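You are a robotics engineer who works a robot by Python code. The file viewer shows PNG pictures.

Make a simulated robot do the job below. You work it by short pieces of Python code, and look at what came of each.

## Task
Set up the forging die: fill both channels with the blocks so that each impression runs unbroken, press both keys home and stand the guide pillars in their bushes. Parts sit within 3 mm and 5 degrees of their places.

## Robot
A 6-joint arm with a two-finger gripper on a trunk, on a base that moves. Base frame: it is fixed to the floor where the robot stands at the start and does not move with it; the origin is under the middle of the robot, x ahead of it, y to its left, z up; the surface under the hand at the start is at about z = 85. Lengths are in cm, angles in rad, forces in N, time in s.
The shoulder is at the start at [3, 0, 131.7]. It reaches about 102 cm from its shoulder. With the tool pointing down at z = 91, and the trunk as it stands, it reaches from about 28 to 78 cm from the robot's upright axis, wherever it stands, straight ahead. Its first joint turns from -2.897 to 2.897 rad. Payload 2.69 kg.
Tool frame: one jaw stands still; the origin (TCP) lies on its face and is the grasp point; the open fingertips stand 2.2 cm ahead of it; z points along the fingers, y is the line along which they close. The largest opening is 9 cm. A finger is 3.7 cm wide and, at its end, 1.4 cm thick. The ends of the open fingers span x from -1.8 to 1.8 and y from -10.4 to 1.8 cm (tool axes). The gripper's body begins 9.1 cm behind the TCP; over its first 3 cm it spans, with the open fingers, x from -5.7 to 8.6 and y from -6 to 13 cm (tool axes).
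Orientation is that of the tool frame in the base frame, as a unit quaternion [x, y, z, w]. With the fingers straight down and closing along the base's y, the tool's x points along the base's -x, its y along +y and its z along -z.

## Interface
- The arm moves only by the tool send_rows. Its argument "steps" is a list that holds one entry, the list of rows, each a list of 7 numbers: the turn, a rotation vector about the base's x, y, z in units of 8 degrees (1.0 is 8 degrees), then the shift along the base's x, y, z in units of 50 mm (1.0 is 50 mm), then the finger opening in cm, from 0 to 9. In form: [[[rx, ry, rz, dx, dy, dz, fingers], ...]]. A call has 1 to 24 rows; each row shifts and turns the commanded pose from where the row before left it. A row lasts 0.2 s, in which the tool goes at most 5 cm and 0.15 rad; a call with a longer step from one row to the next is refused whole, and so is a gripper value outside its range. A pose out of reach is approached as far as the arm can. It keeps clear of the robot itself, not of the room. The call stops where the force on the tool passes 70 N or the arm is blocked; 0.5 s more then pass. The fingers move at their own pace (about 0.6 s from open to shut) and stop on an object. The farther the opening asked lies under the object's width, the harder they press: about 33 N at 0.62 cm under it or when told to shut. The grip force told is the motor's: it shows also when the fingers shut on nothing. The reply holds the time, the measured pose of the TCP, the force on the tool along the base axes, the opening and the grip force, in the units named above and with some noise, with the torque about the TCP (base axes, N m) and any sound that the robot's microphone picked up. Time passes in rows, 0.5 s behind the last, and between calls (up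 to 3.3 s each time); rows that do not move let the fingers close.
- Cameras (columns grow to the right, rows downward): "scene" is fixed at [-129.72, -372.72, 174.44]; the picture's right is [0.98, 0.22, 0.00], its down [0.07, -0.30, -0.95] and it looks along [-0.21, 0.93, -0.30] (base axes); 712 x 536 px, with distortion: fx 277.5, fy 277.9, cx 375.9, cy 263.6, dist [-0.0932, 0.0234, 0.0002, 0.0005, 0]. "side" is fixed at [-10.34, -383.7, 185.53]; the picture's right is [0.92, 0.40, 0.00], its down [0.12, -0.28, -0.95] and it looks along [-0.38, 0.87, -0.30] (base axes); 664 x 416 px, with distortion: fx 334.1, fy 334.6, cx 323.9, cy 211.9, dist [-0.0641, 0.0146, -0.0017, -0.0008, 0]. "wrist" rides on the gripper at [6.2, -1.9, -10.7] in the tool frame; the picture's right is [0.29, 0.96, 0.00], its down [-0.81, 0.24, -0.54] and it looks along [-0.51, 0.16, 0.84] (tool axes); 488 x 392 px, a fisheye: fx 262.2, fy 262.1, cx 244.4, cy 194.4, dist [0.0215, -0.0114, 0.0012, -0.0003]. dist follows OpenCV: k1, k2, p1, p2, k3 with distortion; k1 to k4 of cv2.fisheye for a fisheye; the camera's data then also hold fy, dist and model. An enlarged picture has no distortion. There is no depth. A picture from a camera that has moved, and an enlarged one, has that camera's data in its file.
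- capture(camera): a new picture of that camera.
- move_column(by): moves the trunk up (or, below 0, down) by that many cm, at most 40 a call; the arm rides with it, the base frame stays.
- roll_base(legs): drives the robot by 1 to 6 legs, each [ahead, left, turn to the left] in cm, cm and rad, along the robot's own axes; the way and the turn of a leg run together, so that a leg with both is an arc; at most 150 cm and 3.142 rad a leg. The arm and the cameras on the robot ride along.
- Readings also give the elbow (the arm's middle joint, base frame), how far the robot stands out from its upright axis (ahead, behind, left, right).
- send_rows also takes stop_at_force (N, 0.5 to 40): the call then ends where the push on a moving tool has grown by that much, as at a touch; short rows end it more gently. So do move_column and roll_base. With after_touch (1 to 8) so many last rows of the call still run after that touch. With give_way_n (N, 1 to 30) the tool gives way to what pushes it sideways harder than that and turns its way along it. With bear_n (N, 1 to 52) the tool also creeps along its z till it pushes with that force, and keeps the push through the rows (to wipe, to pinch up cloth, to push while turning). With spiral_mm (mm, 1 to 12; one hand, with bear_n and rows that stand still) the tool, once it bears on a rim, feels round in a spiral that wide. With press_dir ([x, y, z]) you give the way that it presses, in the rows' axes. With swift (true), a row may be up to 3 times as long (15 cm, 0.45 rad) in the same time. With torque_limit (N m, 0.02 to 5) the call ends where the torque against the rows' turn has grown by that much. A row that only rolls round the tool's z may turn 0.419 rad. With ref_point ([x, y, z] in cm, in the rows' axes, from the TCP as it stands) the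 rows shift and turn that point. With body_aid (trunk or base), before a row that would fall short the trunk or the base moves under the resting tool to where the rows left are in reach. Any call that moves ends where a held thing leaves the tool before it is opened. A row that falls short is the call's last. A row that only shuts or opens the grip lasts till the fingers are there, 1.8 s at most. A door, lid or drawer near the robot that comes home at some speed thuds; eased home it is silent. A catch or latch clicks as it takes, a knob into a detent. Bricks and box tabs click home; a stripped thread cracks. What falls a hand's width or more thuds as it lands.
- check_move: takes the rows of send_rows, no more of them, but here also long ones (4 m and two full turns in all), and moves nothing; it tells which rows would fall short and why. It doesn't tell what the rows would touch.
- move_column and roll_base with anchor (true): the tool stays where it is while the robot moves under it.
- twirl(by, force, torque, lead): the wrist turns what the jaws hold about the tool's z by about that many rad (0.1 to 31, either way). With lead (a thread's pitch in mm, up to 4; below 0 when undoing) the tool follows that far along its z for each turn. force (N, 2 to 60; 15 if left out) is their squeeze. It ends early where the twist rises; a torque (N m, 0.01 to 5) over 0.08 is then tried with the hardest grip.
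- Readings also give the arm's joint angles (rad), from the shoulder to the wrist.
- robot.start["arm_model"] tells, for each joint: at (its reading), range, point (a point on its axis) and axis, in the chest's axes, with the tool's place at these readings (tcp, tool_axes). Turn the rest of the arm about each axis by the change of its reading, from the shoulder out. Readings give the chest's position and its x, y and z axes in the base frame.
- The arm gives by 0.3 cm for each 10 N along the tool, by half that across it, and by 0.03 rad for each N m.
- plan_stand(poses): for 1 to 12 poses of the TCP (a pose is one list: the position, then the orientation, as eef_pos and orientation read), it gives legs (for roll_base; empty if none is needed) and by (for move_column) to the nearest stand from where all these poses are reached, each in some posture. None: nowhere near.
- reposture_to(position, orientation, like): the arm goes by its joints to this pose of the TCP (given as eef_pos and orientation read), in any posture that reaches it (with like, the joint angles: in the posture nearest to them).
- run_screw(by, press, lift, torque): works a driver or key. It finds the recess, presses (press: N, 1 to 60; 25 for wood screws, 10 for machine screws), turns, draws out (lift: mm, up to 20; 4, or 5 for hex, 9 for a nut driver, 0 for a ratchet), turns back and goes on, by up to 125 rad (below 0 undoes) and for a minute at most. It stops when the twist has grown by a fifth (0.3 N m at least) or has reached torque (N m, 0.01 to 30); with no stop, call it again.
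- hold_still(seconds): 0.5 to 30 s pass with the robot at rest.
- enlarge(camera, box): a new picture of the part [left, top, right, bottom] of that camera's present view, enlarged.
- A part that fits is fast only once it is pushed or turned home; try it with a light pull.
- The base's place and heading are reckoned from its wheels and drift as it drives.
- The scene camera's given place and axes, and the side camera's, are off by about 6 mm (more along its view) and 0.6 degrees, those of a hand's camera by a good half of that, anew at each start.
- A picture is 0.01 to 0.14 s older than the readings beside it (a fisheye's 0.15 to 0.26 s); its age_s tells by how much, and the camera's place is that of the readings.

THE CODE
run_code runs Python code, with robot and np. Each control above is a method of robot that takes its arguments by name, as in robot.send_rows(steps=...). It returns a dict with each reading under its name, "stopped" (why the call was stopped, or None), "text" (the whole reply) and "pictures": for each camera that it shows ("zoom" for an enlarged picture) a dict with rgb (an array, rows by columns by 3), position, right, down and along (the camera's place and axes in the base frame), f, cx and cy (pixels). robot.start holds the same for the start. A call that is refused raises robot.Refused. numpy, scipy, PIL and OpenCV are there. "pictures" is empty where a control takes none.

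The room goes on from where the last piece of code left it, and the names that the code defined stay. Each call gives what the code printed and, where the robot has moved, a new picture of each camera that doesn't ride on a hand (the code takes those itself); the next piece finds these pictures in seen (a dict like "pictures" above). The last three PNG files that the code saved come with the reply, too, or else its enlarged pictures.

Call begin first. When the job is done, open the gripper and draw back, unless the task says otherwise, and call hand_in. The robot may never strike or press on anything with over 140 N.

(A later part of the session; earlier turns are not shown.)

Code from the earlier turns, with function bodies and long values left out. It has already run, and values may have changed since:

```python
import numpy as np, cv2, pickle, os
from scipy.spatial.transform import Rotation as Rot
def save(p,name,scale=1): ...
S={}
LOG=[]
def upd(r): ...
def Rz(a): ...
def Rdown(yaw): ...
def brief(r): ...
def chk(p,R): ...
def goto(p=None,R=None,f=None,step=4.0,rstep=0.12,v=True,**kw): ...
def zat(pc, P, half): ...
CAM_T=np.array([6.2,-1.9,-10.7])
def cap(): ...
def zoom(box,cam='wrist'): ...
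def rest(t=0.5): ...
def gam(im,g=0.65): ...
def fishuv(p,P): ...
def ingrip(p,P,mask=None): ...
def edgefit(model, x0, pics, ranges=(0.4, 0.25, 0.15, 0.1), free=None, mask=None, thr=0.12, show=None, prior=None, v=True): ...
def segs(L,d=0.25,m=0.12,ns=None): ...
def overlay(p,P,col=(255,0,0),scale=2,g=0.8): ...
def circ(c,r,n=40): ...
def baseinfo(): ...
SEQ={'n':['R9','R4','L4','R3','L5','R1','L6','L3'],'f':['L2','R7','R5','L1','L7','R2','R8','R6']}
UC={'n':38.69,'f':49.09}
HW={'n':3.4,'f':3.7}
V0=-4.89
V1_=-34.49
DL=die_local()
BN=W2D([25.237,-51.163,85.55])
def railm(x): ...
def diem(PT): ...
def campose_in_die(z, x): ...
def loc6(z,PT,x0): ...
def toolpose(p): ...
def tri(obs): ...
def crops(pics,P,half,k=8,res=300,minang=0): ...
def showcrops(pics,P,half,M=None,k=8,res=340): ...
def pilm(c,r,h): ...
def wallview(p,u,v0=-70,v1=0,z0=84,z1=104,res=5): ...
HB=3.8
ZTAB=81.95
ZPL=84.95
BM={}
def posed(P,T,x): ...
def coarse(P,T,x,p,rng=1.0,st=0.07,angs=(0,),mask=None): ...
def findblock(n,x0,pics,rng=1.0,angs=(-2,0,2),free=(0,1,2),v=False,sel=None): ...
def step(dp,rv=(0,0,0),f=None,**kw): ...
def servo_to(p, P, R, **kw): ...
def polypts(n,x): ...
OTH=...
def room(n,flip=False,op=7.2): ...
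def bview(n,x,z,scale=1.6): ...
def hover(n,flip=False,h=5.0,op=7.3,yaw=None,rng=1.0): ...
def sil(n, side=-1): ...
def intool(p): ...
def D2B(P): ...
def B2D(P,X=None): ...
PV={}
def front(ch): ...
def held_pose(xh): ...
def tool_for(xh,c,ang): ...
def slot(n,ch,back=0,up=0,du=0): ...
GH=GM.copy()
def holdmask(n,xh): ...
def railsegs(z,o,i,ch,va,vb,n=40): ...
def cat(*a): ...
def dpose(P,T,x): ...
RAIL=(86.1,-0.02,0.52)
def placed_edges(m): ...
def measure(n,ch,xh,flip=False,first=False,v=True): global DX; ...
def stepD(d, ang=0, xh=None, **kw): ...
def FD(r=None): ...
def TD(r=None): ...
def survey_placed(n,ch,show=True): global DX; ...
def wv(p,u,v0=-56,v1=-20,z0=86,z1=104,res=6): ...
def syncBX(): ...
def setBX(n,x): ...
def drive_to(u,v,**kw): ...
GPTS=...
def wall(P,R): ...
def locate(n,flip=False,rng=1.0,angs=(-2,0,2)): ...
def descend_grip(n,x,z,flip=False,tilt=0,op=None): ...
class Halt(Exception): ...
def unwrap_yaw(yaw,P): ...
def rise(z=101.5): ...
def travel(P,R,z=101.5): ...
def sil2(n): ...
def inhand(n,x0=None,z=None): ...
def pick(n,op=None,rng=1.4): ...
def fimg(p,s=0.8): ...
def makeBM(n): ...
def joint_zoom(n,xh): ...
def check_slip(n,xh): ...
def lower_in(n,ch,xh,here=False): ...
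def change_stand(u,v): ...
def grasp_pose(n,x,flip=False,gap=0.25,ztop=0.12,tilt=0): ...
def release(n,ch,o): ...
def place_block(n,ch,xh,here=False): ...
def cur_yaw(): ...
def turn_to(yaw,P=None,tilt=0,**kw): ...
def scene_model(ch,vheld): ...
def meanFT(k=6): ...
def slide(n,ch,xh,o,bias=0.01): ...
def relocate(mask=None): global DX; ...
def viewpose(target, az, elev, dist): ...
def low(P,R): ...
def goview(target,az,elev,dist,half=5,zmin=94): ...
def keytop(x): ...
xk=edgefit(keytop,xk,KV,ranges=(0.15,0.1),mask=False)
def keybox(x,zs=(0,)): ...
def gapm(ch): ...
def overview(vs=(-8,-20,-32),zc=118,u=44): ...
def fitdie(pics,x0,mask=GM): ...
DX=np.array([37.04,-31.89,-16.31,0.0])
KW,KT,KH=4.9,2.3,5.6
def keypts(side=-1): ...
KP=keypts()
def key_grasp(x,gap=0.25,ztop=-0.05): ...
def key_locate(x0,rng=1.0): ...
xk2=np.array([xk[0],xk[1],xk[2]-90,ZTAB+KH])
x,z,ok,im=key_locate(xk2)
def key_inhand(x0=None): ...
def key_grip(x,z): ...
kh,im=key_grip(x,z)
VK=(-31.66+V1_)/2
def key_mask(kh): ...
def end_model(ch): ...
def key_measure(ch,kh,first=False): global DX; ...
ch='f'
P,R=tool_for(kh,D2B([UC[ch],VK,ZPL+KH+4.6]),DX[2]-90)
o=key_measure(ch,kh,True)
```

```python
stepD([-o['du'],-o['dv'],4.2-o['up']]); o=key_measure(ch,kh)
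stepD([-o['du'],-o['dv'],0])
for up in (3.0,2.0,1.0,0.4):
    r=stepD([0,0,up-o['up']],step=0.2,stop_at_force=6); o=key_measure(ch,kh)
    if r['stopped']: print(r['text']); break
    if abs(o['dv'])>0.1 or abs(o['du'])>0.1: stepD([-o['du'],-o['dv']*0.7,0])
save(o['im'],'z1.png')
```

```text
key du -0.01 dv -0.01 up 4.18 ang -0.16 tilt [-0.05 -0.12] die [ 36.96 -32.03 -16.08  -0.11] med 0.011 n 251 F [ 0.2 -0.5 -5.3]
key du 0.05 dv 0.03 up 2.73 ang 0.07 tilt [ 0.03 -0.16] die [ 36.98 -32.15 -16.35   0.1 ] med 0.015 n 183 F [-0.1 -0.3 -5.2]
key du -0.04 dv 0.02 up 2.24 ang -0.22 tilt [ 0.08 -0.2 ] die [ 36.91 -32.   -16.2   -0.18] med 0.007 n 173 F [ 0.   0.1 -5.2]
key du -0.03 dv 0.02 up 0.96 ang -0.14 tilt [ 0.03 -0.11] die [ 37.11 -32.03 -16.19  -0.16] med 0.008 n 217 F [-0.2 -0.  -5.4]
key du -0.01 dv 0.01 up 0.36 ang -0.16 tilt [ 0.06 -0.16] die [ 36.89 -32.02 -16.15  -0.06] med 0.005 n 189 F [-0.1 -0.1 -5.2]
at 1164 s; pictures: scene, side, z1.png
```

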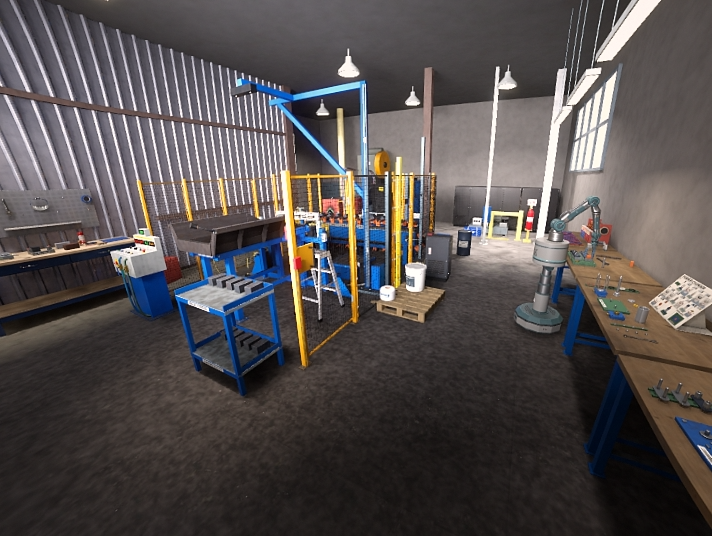

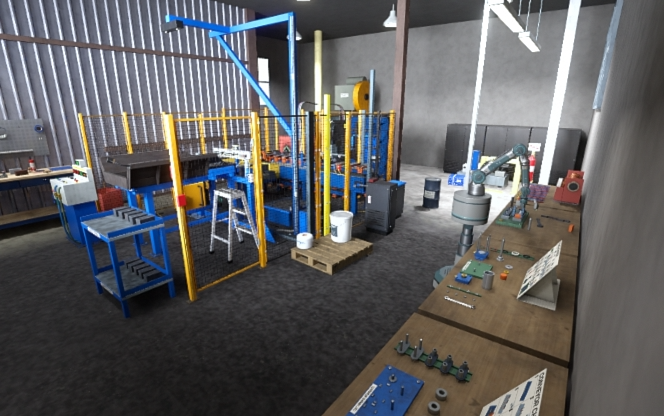

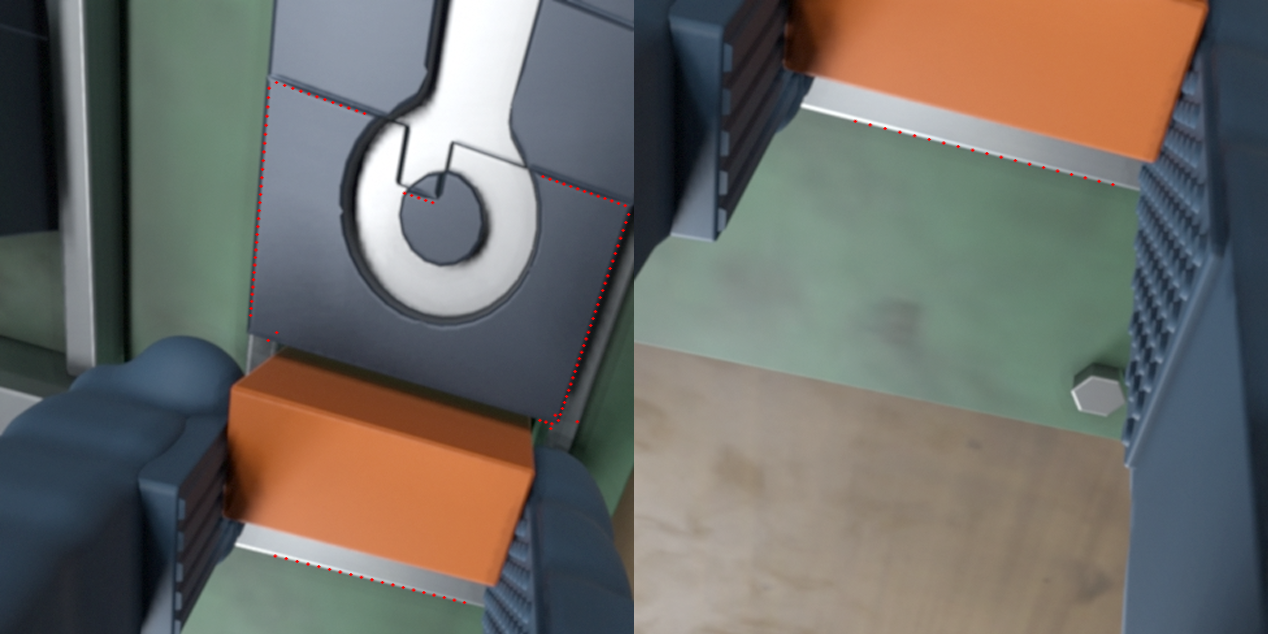

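```python
r=stepD([0,0,-0.9],step=0.08,stop_at_force=5); print(r['text']); o=key_measure(ch,kh)
for i in range(5):
    r=stepD([0,0,-0.15]); t=r['text']; o=key_measure(ch,kh)
    print([l for l in (t+'\n'+S['r']['text']).split('\n') if 'sound' in l.lower() or 'click' in l.lower() or 'heard' in l.lower()],S['p'])
    if FD()[2]>17: break
k2h,im=key_inhand(kh)
save(o['im'],'z1.png')
```

```text
time: 1165.9
eef_pos: [40.42, -47.6, 90.14]
orientation: [0.801, 0.598, 0.001, -0.002]
ft_force: [0.1, -2.0, -6.0]
wrist_torque: [-0.1, -0.09, 0.01]
width: 4.98
grip_force: 33.2
joint angles: [0.012, 0.761, 0.0, 2.203, 0.016, 0.175, 1.796]
elbow: [29.65, -47.17, 150.47]
joints allow a turn about the tool's z of: [1.222, -4.887]
trunk travel left (down, up): [-30.6, 23.4]
robot x, y, heading: [-4.62, -45.38, -0.038]
stands out: [58.0, 27.0, 27.0, 27.0]
chest position: [-4.01, -45.78, 123.74]
chest axes: [[0.9994, -0.0335, -0.0034], [0.0335, 0.9994, 0.0003], [0.0034, -0.0005, 1.0]]
heard: snap
stopped in row 7: the force on the tool changed by as much as was asked; the commanded pose now lies on the row's line, as far along as the tool got
key du 0.03 dv -0.06 up 0.11 ang -0.16 tilt [ 0.09 -0.2 ] die [ 36.89 -32.   -16.08  -0.19] med 0.005 n 204 F [ 0.9 -2.3 -5.8]
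key du 0.04 dv -0.06 up 0.11 ang -0.17 tilt [ 0.09 -0.19] die [ 36.88 -32.   -16.06  -0.19] med 0.005 n 203 F [ 1.1 -2.1  0.3]
[] [ 40.42 -47.6   90.14]
key du 0.03 dv -0.06 up 0.11 ang -0.18 tilt [ 0.09 -0.19] die [ 36.89 -32.   -16.07  -0.18] med 0.004 n 194 F [ 0.8 -2.4  3.1]
[] [ 40.42 -47.6   90.14]
key du 0.03 dv -0.06 up 0.11 ang -0.17 tilt [ 0.1 -0.2] die [ 36.88 -32.   -16.07  -0.19] med 0.004 n 200 F [ 0.3 -3.   7.7]
[] [ 40.42 -47.6   90.14]
key du 0.04 dv -0.06 up 0.11 ang -0.18 tilt [ 0.1  -0.21] die [ 36.88 -32.01 -16.07  -0.19] med 0.004 n 192 F [-0.6 -2.2 11.4]
[] [ 40.42 -47.6   90.14]
key du 0.04 dv -0.06 up 0.11 ang -0.16 tilt [ 0.12 -0.22] die [ 36.88 -32.   -16.08  -0.19] med 0.004 n 195 F [-1.1 -2.9 17.7]
[] [ 40.42 -47.6   90.14]
key in hand [-0.94 -2.43  0.21  0.32  0.    0.92] nominal [-0.85 -2.39] med 0.005 n 122
at 1171 s; pictures: scene, side, z1.png
```

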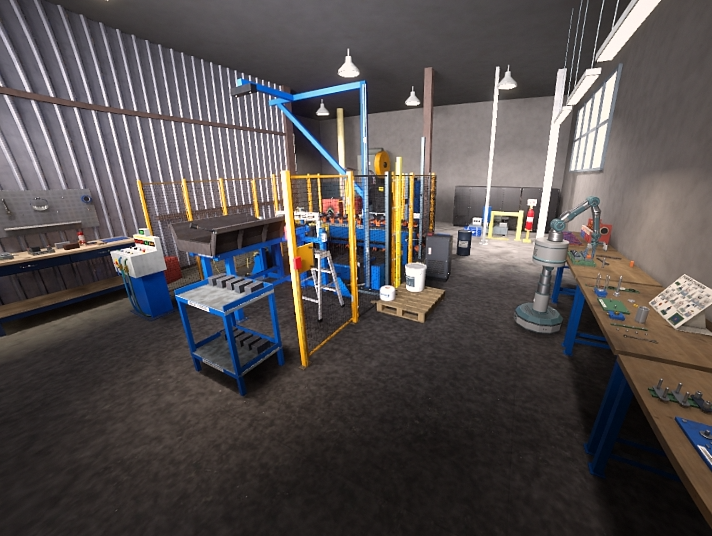

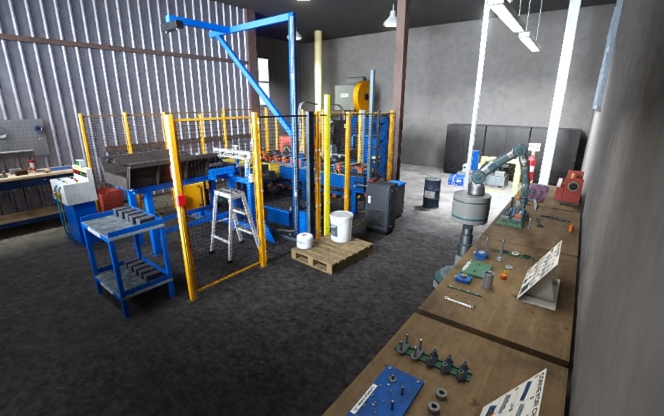

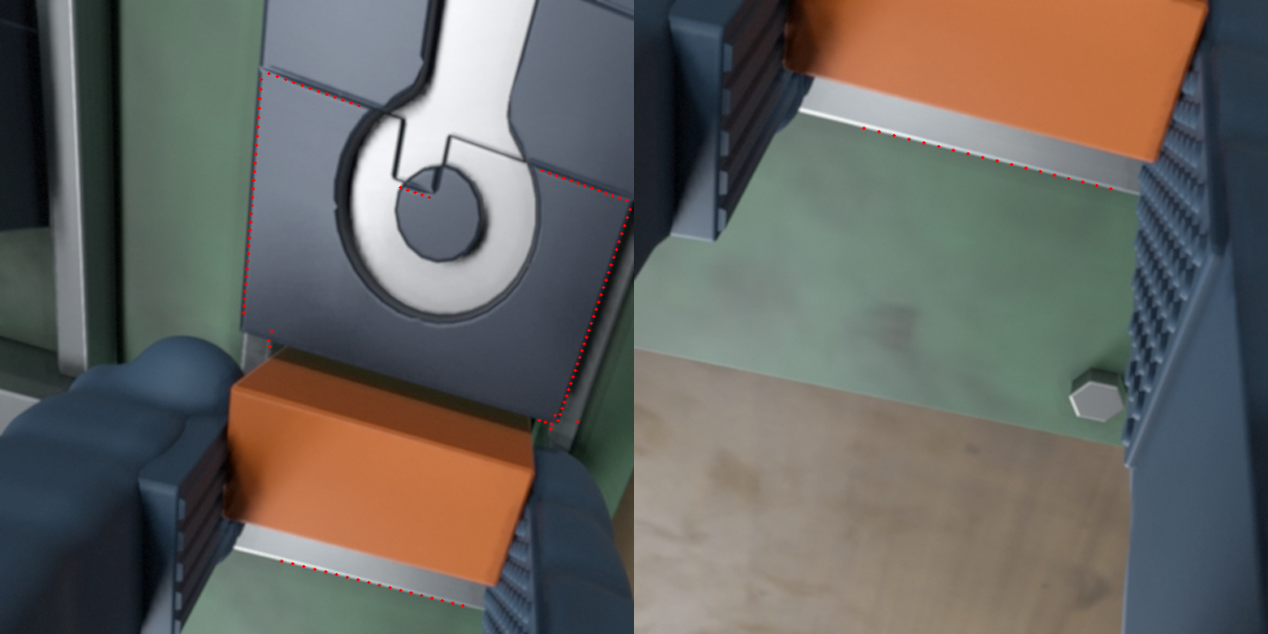

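```python
def heard(t): return [l for l in t.split('\n') if l.startswith('heard')]
print([(t.split('\n')[0],heard(t)) for t in LOG if heard(t)])
_upd=upd
def upd(r):
    h=heard(r.get('text',''))
    if h: print('   >>>',r.get('time'),h)
    return _upd(r)
stepD([0,0,0.6],step=0.15); rest(); print(S['p'],FD())
for i in range(5):
    stepD([0,0,0.1]); o=key_measure(ch,kh)
    if FD()[2]<-8.5 or o['up']>0.3: break
```

```text
[('time: 1165.9', ['heard: snap'])]
[ 40.42 -47.6   90.14] [ 0.6 -2.6 -0.1]
key du 0.03 dv -0.06 up 0.11 ang -0.18 tilt [ 0.11 -0.22] die [ 36.88 -32.   -16.07  -0.19] med 0.004 n 199 F [ 1.  -2.5 -2.9]
key du 0.04 dv -0.06 up 0.11 ang -0.18 tilt [ 0.11 -0.21] die [ 36.88 -32.01 -16.07  -0.19] med 0.005 n 198 F [ 1.7 -2.  -5.6]
key du 0.03 dv -0.06 up 0.11 ang -0.18 tilt [ 0.1  -0.21] die [ 36.88 -32.   -16.06  -0.19] med 0.004 n 205 F [ 2.  -2.1 -8.1]
key du 0.03 dv -0.06 up 0.11 ang -0.18 tilt [ 0.09 -0.21] die [ 36.88 -32.   -16.06  -0.19] med 0.005 n 206 F [  2.4  -2.4 -11.5]
at 1176 s; pictures: scene, side, 2329_zoom.png, 2330_zoom.png, 2331_zoom.png
```

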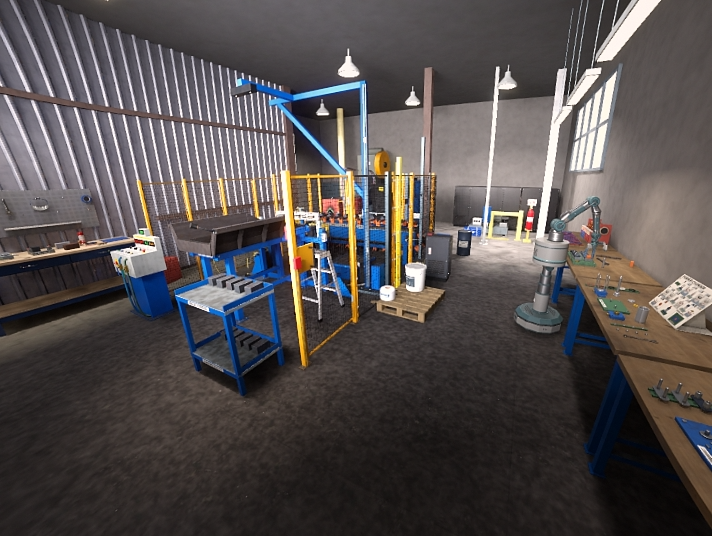

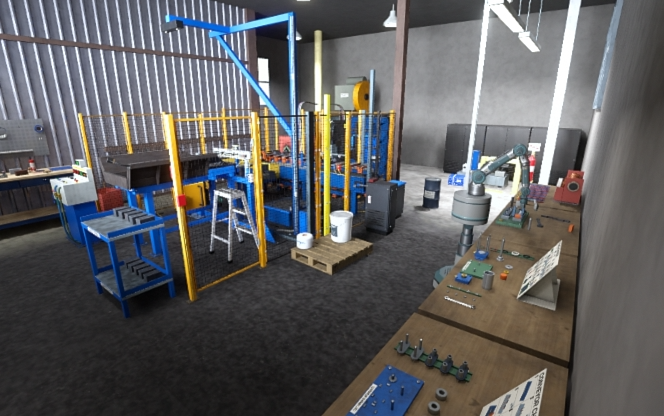

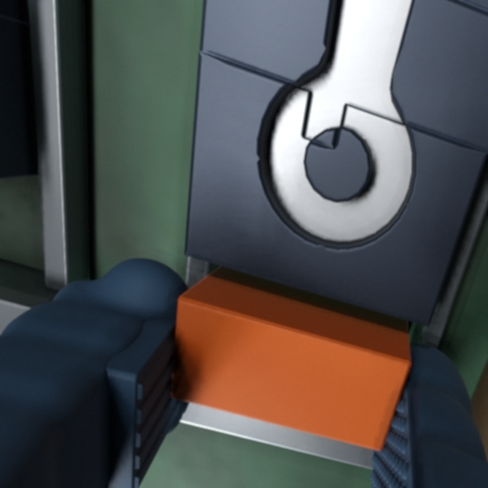

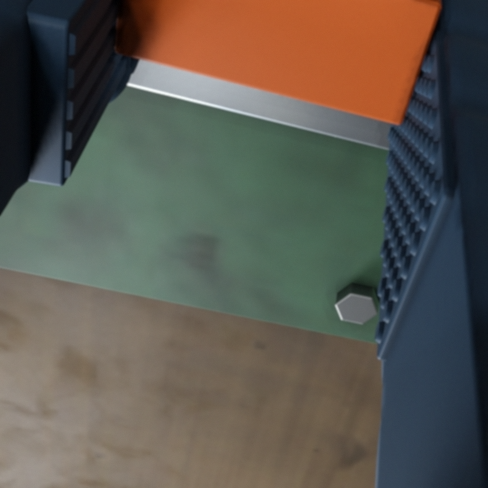

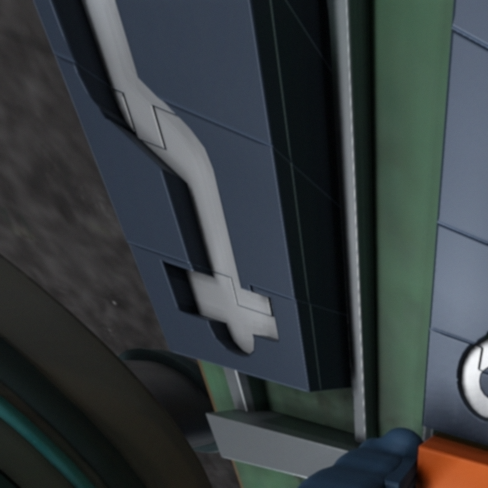

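```python
def key_release():
    f=FD(); stepD([f[0]/70,f[1]/70,(f[2]-2)/30]); rest(); print('before opening',FD())
    step([0,0,0],f=KW+0.9,nmin=3); stepD([0.2,0,0.05]); r=stepD([0,0,3.2],step=0.75,stop_at_force=6)
    if r['stopped']: raise Halt(brief(r))
    stepD([0,0,2.5],step=1.5); rest(); return gam(zoom([95,40,305,250])['rgb'],0.8)
im=key_release(); save(im,'z1.png',1.3)
OTH.pop('K2'); DX[3]=0
def relocate(mask=None,v=-30):
    global DX
    mask=GH if mask is None else mask
    travel(D2B([49,v,0]),Rdown(DX[2]-90),z=108); rest(); pc=cap()
    T=[zoom([40,0,250,210]),zoom([110,150,270,310]),zoom([230,0,400,170])]
    P,Tt=cat(end_model('n'),end_model('f'),circ(BN,1.88),DL); k=(P[:,1]<-20)|(P[:,1]>V0+0.1); P=P[k]; Tt=Tt[k]
    Ls=[((UC[c]+s*(HW[c]-0.8),V0-1,88.75),(UC[c]+s*(HW[c]-0.8),-28,88.75)) for c in 'nf' for s in (1,-1)]
    P,Tt=cat((P,Tt),segs(Ls,d=0.5))
    x4,s=coarse(P-[44,-20,0],Tt,np.r_[DX[:3],0],pc,1.2,0.1,angs=(-0.7,0,0.7),mask=mask)
    x=edgefit(lambda x:dpose(P,Tt,x),np.r_[x4,0,0],T,ranges=(0.4,0.3,0.2,0.12),free=[0,1,2],mask=mask,v=False)
    print('die moved by',np.round(x[:3]-DX[:3],2),'med %.3f n %d'%(edgefit.med,edgefit.n)); 
    Q=dpose(P,Tt,x)[0]; relocate.im=overlay(pc,Q[~ingrip(pc,Q,mask)],scale=1.5)
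    if edgefit.med>0.045: save(relocate.im,'w.png'); raise Halt('die not found')
    DX=np.r_[x[:3],0.0]; syncBX()
change_stand(9.2,-8); save(relocate.im,'w.png'); print(B2D([*baseinfo()[:2],0]))
```

```text
before opening [ 1.5 -2.1  0.1]
p=[ 39.45 -66.28 104.1 ] yaw=-105.9 F=[-0.1, 0.8, -0.1] T=[0.0, -0.03, 0.02] w=5.80 g=0.0 stop=None
base [ 8.9 -8.1] p=[ 50.58 -31.62 104.06] yaw=-106.1 F=[0.4, -0.1, -0.4] T=[-0.04, -0.01, 0.03] w=5.80 g=0.2 stop=None
p=[ 39.12 -43.06 108.12] yaw=-105.9 F=[0.6, -0.4, 0.3] T=[0.04, 0.02, 0.03] w=5.80 g=0.1 stop=None
die moved by [ 0.12 -0.03 -0.32] med 0.031 n 562
[ 8.70108183 -8.3058932   0.        ]
at 1191 s; pictures: scene, side, z1.png, w.png
```

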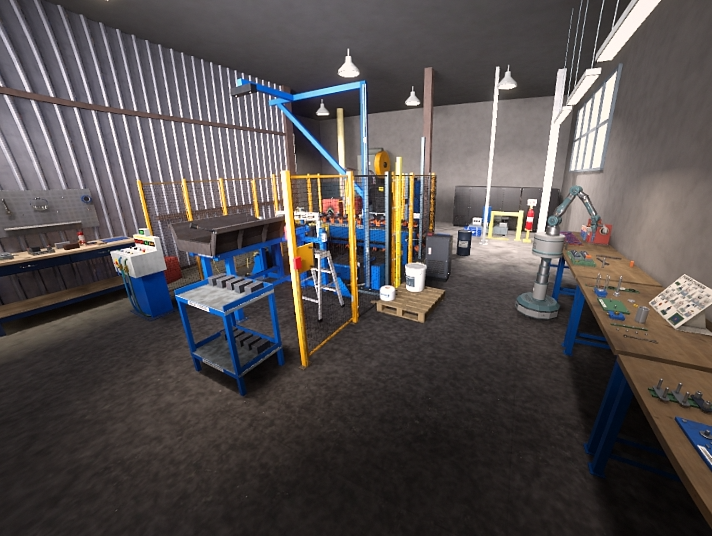

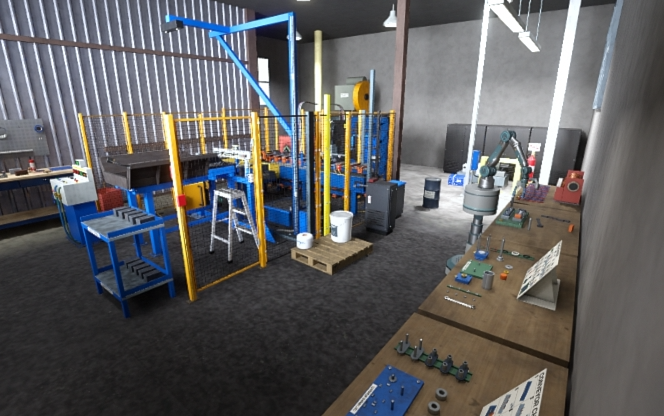

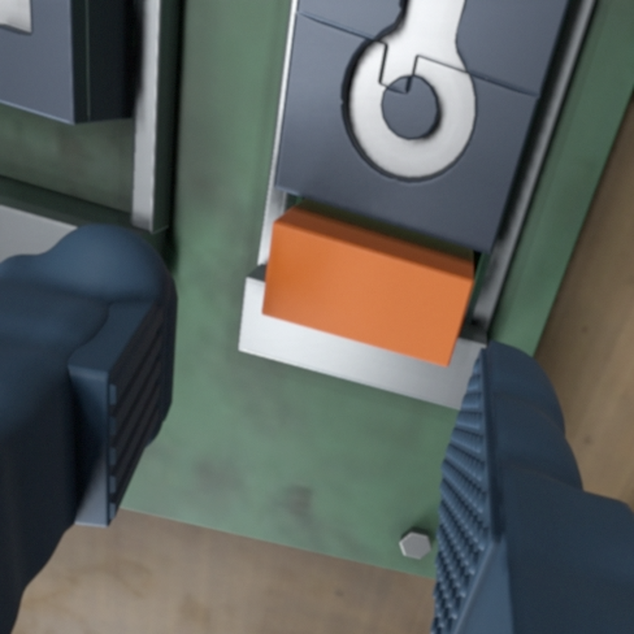

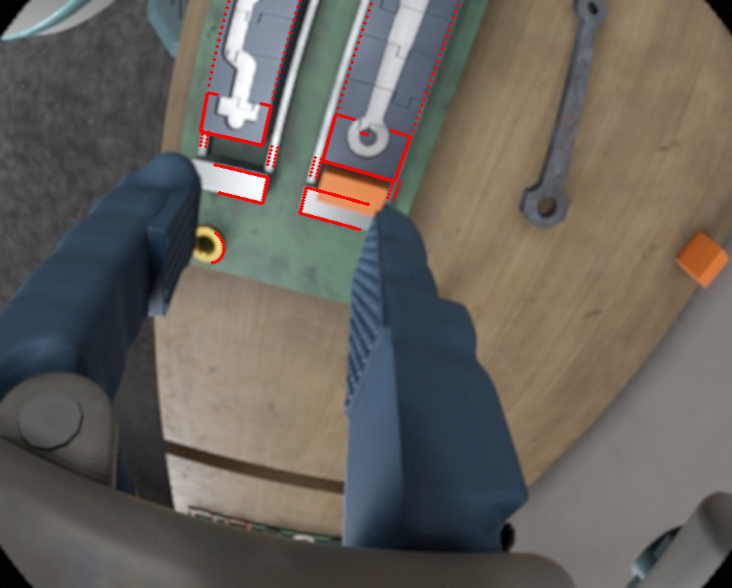

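```python
import inspect
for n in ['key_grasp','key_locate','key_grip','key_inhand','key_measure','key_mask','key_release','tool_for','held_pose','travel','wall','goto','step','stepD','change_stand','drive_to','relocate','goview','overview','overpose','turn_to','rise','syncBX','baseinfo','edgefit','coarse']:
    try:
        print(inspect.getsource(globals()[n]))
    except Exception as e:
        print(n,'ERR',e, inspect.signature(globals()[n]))
print(S, DX)
syncBX()
print({k:B2D(np.array(v).mean(0)) for k,v in OTH.items()})
```

```text
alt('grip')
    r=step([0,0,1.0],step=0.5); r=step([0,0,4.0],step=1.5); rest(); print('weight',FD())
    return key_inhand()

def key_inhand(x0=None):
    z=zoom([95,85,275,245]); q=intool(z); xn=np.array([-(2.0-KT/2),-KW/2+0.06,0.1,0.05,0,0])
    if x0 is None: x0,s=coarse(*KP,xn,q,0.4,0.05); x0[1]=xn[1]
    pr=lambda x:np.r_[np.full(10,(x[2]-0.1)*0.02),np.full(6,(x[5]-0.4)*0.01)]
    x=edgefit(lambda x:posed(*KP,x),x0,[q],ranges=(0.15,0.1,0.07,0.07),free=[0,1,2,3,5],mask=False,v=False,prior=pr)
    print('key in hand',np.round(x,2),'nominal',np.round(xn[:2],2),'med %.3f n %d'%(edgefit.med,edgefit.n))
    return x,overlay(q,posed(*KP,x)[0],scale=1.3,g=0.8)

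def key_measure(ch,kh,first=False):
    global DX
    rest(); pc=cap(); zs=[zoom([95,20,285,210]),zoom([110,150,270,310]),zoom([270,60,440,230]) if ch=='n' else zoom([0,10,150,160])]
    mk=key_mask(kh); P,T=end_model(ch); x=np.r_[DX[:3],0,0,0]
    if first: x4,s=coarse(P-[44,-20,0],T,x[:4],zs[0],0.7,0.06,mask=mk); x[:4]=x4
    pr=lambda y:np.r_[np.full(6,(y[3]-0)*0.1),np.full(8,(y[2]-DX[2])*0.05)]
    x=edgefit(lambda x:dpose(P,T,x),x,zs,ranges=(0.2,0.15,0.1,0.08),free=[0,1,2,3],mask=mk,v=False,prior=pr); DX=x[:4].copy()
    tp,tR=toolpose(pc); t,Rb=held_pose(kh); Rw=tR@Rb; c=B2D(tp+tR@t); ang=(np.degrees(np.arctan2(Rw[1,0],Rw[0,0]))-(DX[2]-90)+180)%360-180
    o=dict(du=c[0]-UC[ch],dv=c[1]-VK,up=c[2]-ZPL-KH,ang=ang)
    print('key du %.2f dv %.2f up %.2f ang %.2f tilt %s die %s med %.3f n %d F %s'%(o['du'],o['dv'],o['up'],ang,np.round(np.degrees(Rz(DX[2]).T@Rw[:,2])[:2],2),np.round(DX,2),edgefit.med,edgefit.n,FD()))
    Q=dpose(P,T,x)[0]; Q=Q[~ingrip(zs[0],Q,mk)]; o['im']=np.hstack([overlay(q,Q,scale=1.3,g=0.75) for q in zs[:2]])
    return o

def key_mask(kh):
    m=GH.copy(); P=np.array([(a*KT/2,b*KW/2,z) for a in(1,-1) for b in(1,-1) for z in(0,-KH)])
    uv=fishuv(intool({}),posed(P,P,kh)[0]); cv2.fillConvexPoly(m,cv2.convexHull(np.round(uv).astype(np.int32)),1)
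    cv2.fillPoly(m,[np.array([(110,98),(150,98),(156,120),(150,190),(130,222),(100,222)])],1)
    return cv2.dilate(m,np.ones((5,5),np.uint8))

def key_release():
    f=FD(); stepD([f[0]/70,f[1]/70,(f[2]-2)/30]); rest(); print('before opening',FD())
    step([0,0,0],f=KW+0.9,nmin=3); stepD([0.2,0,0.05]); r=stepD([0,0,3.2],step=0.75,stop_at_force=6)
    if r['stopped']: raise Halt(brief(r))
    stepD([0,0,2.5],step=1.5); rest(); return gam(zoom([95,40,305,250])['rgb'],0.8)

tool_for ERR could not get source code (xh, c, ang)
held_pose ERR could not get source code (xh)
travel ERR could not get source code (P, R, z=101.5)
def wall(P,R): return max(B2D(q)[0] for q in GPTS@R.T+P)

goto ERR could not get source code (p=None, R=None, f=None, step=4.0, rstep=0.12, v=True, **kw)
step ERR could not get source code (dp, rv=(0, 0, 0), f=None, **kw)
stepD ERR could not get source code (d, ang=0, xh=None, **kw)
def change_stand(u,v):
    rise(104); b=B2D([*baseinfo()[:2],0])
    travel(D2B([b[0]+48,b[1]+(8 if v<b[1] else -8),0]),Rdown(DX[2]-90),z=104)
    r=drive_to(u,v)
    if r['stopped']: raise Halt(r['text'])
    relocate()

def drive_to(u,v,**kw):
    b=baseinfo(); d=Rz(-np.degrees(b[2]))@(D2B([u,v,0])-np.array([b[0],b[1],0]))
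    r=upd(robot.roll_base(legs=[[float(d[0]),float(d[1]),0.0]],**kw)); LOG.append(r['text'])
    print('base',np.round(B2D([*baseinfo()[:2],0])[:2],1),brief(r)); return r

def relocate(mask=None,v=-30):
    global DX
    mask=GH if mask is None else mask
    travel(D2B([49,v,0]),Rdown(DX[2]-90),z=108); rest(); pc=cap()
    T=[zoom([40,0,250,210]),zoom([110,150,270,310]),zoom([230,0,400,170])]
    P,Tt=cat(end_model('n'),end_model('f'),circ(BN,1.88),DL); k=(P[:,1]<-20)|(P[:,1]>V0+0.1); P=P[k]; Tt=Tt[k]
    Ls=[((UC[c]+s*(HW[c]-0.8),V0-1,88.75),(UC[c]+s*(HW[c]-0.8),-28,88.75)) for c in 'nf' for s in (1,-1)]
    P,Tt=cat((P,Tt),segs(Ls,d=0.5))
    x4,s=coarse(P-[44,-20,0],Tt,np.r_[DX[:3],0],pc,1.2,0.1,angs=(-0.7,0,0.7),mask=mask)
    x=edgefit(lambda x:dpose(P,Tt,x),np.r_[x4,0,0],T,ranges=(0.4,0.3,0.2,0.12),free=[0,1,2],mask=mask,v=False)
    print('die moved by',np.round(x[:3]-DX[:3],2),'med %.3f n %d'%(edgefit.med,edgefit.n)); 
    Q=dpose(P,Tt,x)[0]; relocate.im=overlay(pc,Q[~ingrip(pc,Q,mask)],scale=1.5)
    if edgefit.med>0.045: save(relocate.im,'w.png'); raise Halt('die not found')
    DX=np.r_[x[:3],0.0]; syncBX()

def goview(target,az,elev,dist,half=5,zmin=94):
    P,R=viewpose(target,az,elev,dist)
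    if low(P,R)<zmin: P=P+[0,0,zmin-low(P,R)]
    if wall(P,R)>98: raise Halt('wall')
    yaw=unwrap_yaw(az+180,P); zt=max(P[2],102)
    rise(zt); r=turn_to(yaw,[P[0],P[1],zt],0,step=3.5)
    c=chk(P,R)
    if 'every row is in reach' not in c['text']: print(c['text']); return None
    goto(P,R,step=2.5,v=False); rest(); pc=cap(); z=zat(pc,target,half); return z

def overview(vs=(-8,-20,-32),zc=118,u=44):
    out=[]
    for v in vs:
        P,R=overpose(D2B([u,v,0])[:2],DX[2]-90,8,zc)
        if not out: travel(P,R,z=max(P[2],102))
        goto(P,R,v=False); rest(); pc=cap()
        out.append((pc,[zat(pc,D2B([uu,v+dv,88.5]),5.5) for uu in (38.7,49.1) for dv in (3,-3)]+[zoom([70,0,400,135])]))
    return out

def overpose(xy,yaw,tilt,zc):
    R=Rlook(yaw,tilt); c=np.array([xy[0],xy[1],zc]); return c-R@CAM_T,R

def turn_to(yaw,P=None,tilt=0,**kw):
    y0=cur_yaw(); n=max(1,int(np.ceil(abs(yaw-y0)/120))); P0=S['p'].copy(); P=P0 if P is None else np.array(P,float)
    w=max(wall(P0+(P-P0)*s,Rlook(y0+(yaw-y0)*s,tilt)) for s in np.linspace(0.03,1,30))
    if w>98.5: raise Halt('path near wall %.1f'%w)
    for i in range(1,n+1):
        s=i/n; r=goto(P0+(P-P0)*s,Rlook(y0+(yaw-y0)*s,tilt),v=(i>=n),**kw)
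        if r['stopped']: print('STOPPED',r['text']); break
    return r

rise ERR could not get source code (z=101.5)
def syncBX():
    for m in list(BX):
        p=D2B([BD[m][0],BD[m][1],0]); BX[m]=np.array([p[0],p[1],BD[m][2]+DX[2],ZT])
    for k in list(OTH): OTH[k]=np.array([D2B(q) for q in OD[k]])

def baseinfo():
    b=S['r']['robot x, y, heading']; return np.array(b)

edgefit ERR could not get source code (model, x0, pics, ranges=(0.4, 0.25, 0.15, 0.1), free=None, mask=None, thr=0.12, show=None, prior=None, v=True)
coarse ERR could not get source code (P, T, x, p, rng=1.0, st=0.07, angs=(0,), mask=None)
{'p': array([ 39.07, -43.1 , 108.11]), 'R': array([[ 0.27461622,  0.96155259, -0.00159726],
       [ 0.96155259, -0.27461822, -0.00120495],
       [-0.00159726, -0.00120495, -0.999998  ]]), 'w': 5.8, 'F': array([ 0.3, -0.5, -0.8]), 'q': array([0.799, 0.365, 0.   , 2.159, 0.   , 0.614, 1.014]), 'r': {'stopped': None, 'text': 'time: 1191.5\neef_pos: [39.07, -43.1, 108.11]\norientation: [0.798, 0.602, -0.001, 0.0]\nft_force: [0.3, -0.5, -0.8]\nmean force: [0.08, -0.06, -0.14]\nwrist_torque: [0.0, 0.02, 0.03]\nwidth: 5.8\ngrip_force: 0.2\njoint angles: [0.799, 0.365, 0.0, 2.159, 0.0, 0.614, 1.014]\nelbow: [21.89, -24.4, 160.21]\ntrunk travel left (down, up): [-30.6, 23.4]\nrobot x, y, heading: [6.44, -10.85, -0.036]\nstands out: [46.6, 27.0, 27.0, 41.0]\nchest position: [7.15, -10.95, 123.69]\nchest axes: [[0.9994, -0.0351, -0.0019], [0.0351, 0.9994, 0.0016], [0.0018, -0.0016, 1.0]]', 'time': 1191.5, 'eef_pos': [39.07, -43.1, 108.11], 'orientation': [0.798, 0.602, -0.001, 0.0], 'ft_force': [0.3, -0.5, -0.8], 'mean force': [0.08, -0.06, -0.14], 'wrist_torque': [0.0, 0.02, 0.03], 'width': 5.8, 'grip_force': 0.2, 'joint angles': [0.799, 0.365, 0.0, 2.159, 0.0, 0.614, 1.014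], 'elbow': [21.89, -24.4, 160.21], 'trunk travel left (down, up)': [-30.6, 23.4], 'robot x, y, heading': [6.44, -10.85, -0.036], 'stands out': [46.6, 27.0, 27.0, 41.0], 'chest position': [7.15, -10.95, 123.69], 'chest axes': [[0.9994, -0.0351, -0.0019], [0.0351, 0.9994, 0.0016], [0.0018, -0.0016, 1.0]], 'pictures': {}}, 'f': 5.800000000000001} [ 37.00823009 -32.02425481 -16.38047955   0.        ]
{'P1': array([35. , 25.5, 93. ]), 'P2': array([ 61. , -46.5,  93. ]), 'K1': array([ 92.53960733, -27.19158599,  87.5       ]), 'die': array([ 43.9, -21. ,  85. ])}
at 1191 s; pictures: none, as the robot has not moved
```

```python
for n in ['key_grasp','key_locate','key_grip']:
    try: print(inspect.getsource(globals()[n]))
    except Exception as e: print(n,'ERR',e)
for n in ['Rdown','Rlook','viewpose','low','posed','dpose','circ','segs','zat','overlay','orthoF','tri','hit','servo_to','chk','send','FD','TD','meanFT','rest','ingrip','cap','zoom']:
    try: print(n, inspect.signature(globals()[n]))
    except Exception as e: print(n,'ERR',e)
print(np.round([B2D(q) for q in OTH['K1']],2))
print(np.round(GPTS,1))
print(CAM_T)
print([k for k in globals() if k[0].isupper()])
```

```text
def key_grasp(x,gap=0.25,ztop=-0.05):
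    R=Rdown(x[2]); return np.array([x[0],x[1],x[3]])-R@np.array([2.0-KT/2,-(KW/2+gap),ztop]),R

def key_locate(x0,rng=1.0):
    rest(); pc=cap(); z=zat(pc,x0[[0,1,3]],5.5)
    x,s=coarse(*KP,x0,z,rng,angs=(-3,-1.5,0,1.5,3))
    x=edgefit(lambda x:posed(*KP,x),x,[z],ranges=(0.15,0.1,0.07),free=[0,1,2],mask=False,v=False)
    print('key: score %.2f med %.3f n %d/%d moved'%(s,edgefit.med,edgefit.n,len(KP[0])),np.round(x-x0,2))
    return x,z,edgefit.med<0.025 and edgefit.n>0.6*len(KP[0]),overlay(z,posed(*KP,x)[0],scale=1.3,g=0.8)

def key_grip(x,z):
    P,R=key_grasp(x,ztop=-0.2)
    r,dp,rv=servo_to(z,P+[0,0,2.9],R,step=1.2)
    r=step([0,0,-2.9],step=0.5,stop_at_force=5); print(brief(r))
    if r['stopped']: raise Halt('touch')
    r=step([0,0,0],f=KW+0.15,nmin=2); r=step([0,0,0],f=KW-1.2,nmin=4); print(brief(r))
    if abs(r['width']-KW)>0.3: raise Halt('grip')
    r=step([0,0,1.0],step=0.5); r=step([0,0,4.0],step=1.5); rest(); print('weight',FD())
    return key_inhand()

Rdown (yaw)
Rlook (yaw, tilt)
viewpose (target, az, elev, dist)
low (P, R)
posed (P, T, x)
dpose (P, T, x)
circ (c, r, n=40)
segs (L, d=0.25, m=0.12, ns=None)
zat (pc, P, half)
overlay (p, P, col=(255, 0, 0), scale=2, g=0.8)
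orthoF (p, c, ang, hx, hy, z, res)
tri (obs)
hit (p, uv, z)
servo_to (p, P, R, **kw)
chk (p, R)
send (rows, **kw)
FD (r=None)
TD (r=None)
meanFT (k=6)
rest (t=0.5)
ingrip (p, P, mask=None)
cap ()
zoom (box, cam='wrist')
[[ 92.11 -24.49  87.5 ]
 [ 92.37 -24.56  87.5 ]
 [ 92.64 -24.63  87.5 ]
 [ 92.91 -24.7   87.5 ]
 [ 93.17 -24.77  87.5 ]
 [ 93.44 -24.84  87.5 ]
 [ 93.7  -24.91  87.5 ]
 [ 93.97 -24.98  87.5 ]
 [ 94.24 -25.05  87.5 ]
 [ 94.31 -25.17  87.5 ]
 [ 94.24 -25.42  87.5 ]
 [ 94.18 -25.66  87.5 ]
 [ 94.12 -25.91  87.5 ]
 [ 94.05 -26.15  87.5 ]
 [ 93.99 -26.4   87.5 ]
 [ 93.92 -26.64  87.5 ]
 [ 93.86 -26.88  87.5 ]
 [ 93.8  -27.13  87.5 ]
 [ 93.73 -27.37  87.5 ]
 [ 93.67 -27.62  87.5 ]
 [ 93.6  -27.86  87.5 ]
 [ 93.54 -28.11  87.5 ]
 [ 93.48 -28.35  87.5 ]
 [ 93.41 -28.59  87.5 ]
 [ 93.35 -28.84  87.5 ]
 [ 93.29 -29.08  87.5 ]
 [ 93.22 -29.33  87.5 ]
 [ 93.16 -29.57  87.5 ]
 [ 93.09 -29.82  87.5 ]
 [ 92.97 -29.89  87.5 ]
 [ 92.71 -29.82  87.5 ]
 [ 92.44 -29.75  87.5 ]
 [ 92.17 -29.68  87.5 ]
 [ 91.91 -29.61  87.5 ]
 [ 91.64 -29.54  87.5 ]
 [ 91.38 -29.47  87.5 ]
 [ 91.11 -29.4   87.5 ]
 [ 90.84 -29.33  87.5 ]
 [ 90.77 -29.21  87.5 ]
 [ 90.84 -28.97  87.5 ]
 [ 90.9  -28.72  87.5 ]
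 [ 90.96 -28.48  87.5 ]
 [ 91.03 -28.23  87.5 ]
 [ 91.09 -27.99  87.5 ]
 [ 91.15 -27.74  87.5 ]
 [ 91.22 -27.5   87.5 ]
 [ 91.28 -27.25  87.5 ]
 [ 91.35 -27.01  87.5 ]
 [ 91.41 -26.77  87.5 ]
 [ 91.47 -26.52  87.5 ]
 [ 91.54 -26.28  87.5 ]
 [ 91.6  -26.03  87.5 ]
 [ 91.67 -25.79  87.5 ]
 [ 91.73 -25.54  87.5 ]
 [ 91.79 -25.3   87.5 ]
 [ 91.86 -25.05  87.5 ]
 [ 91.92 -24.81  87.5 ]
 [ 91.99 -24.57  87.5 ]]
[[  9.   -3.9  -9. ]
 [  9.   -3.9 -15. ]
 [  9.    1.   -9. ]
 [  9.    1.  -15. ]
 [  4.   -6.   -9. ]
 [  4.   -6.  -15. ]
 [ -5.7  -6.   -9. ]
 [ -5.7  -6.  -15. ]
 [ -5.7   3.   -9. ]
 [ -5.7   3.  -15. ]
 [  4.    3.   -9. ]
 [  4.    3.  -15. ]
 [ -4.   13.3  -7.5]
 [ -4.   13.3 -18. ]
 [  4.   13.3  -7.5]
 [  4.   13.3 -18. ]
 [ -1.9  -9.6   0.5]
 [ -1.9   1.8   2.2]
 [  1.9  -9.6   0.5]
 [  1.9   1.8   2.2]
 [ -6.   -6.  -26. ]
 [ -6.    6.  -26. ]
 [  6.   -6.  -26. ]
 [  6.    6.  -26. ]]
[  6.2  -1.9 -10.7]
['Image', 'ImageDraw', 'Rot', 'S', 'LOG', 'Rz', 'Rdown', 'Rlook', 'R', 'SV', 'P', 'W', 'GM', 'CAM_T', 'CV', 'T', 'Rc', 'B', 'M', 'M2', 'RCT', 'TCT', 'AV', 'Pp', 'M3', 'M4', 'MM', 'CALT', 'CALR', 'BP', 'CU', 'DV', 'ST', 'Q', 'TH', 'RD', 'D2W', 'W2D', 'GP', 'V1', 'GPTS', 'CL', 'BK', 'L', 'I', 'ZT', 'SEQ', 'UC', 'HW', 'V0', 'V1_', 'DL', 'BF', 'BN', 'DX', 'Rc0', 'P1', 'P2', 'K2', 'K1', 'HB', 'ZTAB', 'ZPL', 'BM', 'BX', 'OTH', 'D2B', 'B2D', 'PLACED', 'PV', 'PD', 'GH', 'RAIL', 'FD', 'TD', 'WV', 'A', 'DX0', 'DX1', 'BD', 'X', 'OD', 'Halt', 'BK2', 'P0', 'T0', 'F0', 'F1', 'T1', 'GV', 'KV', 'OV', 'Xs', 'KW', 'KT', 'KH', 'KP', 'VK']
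at 1191 s; pictures: none, as the robot has not moved
```

```python
c=OTH['K1'].mean(0); xk=np.array([c[0],c[1],DX[2]-14.4,87.55,0,0])
def lean_grasp(x,lean,gap=0.3,depth=1.0):
    R0=Rdown(x[2]); R=R0@Rot.from_euler('y',lean,degrees=True).as_matrix()
    return np.array([x[0],x[1],x[3]-depth])+R0[:,1]*(KW/2+gap),R
for lean in (-15,-20,-25):
    P,R=lean_grasp(xk,lean)
    print(lean,np.round(B2D(P),1),np.round(R[:,2],2),'wall',round(wall(P,R),1),'low',round(low(P,R),1))
    print(chk(P+[0,0,8],R)['text'][:200]); print(chk(P,R)['text'][:200])
print(KP[0].min(0),KP[0].max(0),len(KP[0]))
```

```text
-15 [ 93.2 -24.5  86.5] [ 0.22 -0.13 -0.97] wall 98.4 low 83.9
every row is in reach
every row is in reach
-20 [ 93.2 -24.5  86.5] [ 0.29 -0.18 -0.94] wall 97.7 low 83.8
every row is in reach
every row is in reach
-25 [ 93.2 -24.5  86.5] [ 0.36 -0.22 -0.91] wall 97.0 low 83.8
every row is in reach
every row is in reach
[-1.15 -2.45 -4.88] [1.15 2.45 0.  ] 144
at 1191 s; pictures: scene, side
```

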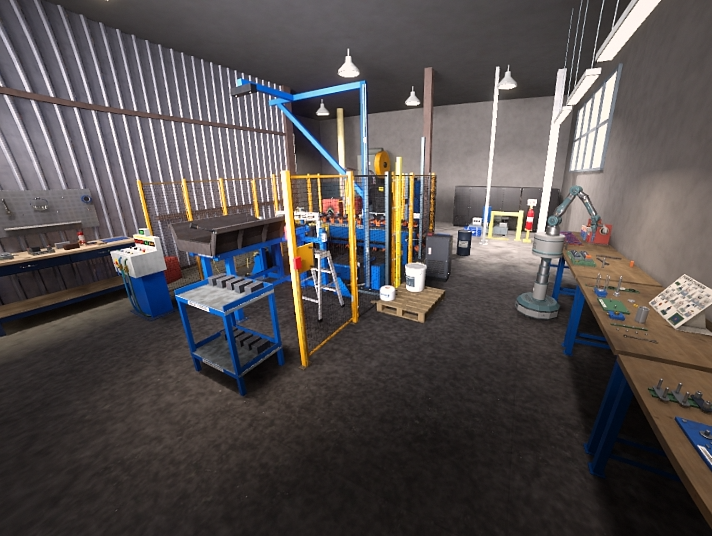

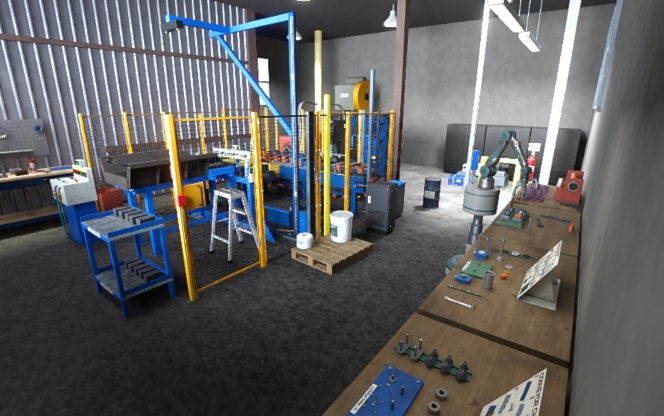

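```python
P,R=lean_grasp(xk,-20)
Pv=P-R[:,2]*7+np.array([0,0,1.0])
Pm=D2B([74,-25,103])
r=turn_to(xk[2],Pm,0,step=3.5); print(brief(r))
r=goto(D2B([82,-24,100]),R,f=6.4,step=2.5); 
r=goto(Pv,R,step=2,stop_at_force=8); print(brief(r))
x,z,ok,im=key_locate(xk,rng=1.5); print(ok,np.round(B2D(x[[0,1,3]]),2),x[2]-DX[2])
pc=cap(); save(np.hstack([gam(pc['rgb'],0.8)]),'a.png',1.5); save(im,'b.png',1)
```

```text
p=[ 64.27 -45.22 103.03] yaw=-30.9 F=[-0.5, -0.1, 0.1] T=[0.05, 0.0, -0.01] w=5.80 g=0.1 stop=None
p=[ 64.27 -45.22 103.03] yaw=-30.9 F=[-0.5, -0.1, 0.1] T=[0.05, 0.0, -0.01] w=5.80 g=0.1 stop=None
p=[ 72.54 -46.72  99.96] yaw=-30.6 F=[-0.7, 0.2, -0.6] T=[0.02, -0.04, 0.02] w=6.37 g=0.0 stop=None
p=[ 80.87 -48.83  94.14] yaw=-30.7 F=[-0.7, 0.0, -0.5] T=[0.0, -0.01, 0.01] w=6.37 g=0.1 stop=None
p=[ 80.87 -48.83  94.14] yaw=-30.7 F=[-0.7, 0.0, -0.5] T=[0.0, -0.01, 0.01] w=6.37 g=0.1 stop=None
key: score 0.67 med 0.007 n 94/144 moved [-0.09 -0.26  0.32  0.    0.    0.  ]
True [ 92.52 -27.46  87.55] -14.080717414731495
at 1200 s; pictures: scene, side, a.png, b.png
```

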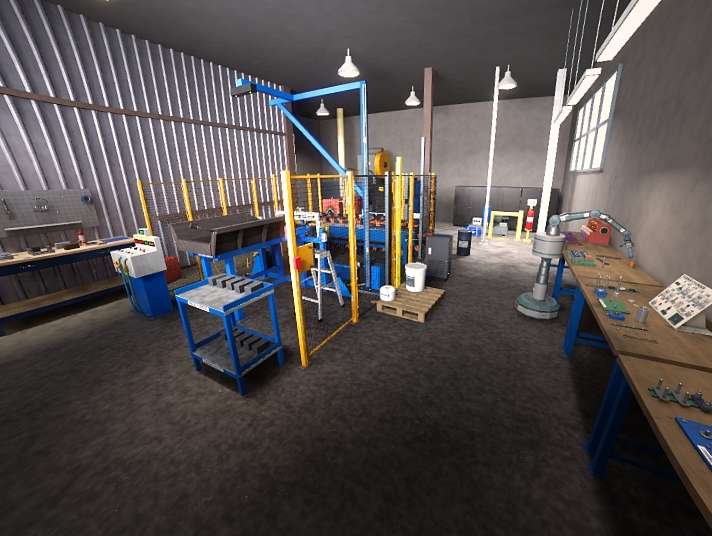

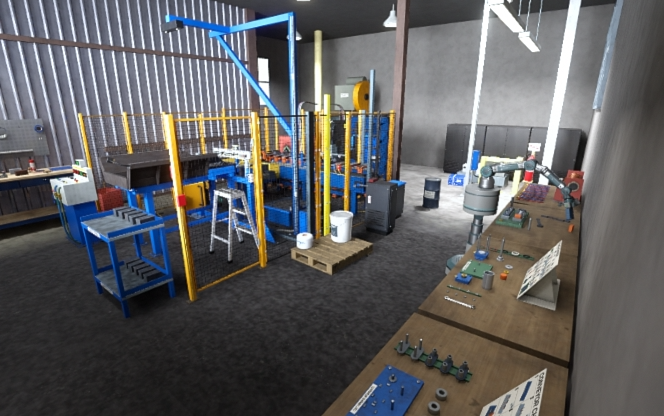

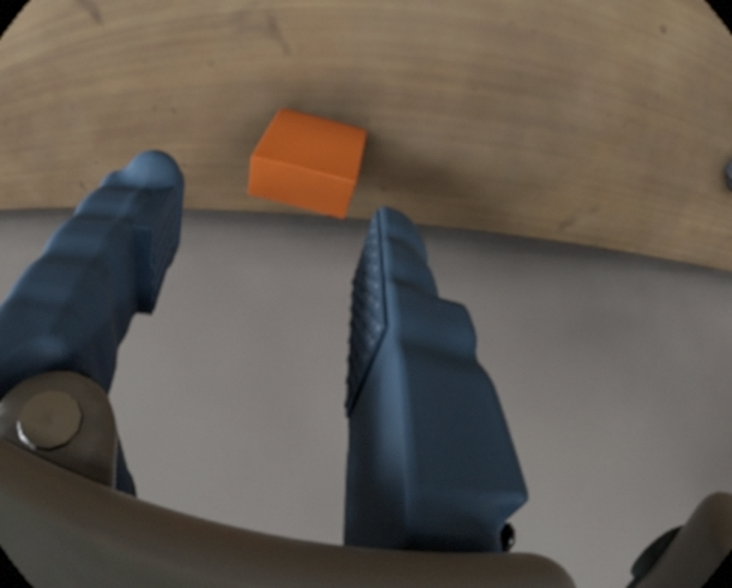

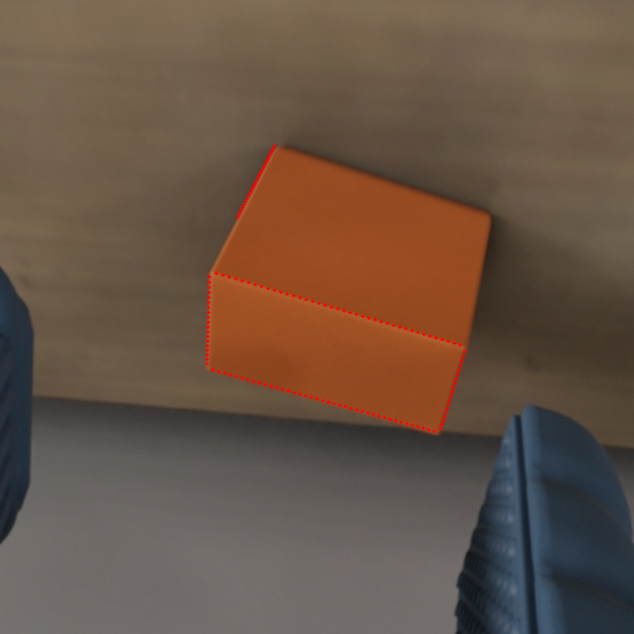

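```python
xk=x.copy()
P,R=lean_grasp(xk,-20,gap=0.3,depth=1.3); print('wall',wall(P,R),'low',low(P,R))
r,dp,rv=servo_to(z,P-R[:,2]*4.5,R,step=1.2,stop_at_force=5); print(brief(r))
rest(); ia=gam(zoom([40,40,330,260])['rgb'],0.8)
if r['stopped']: raise Halt('touch')
r=step(R[:,2]*4.5,step=0.5,stop_at_force=5); print(brief(r))
rest(); ib=gam(zoom([40,40,330,260])['rgb'],0.8)
save(np.hstack([ia,ib]),'a.png',1)
```

```text
wall 97.58724451718646 low 83.53283796195223
p=[ 81.47 -49.66  90.35] yaw=-30.6 F=[0.6, 0.2, -0.7] T=[-0.01, 0.01, 0.0] w=6.37 g=0.1 stop=None
p=[ 82.95 -50.46  86.28] yaw=-30.6 F=[0.0, 0.0, 0.1] T=[0.04, 0.0, 0.0] w=6.37 g=0.1 stop=None
at 1206 s; pictures: scene, side, a.png
```

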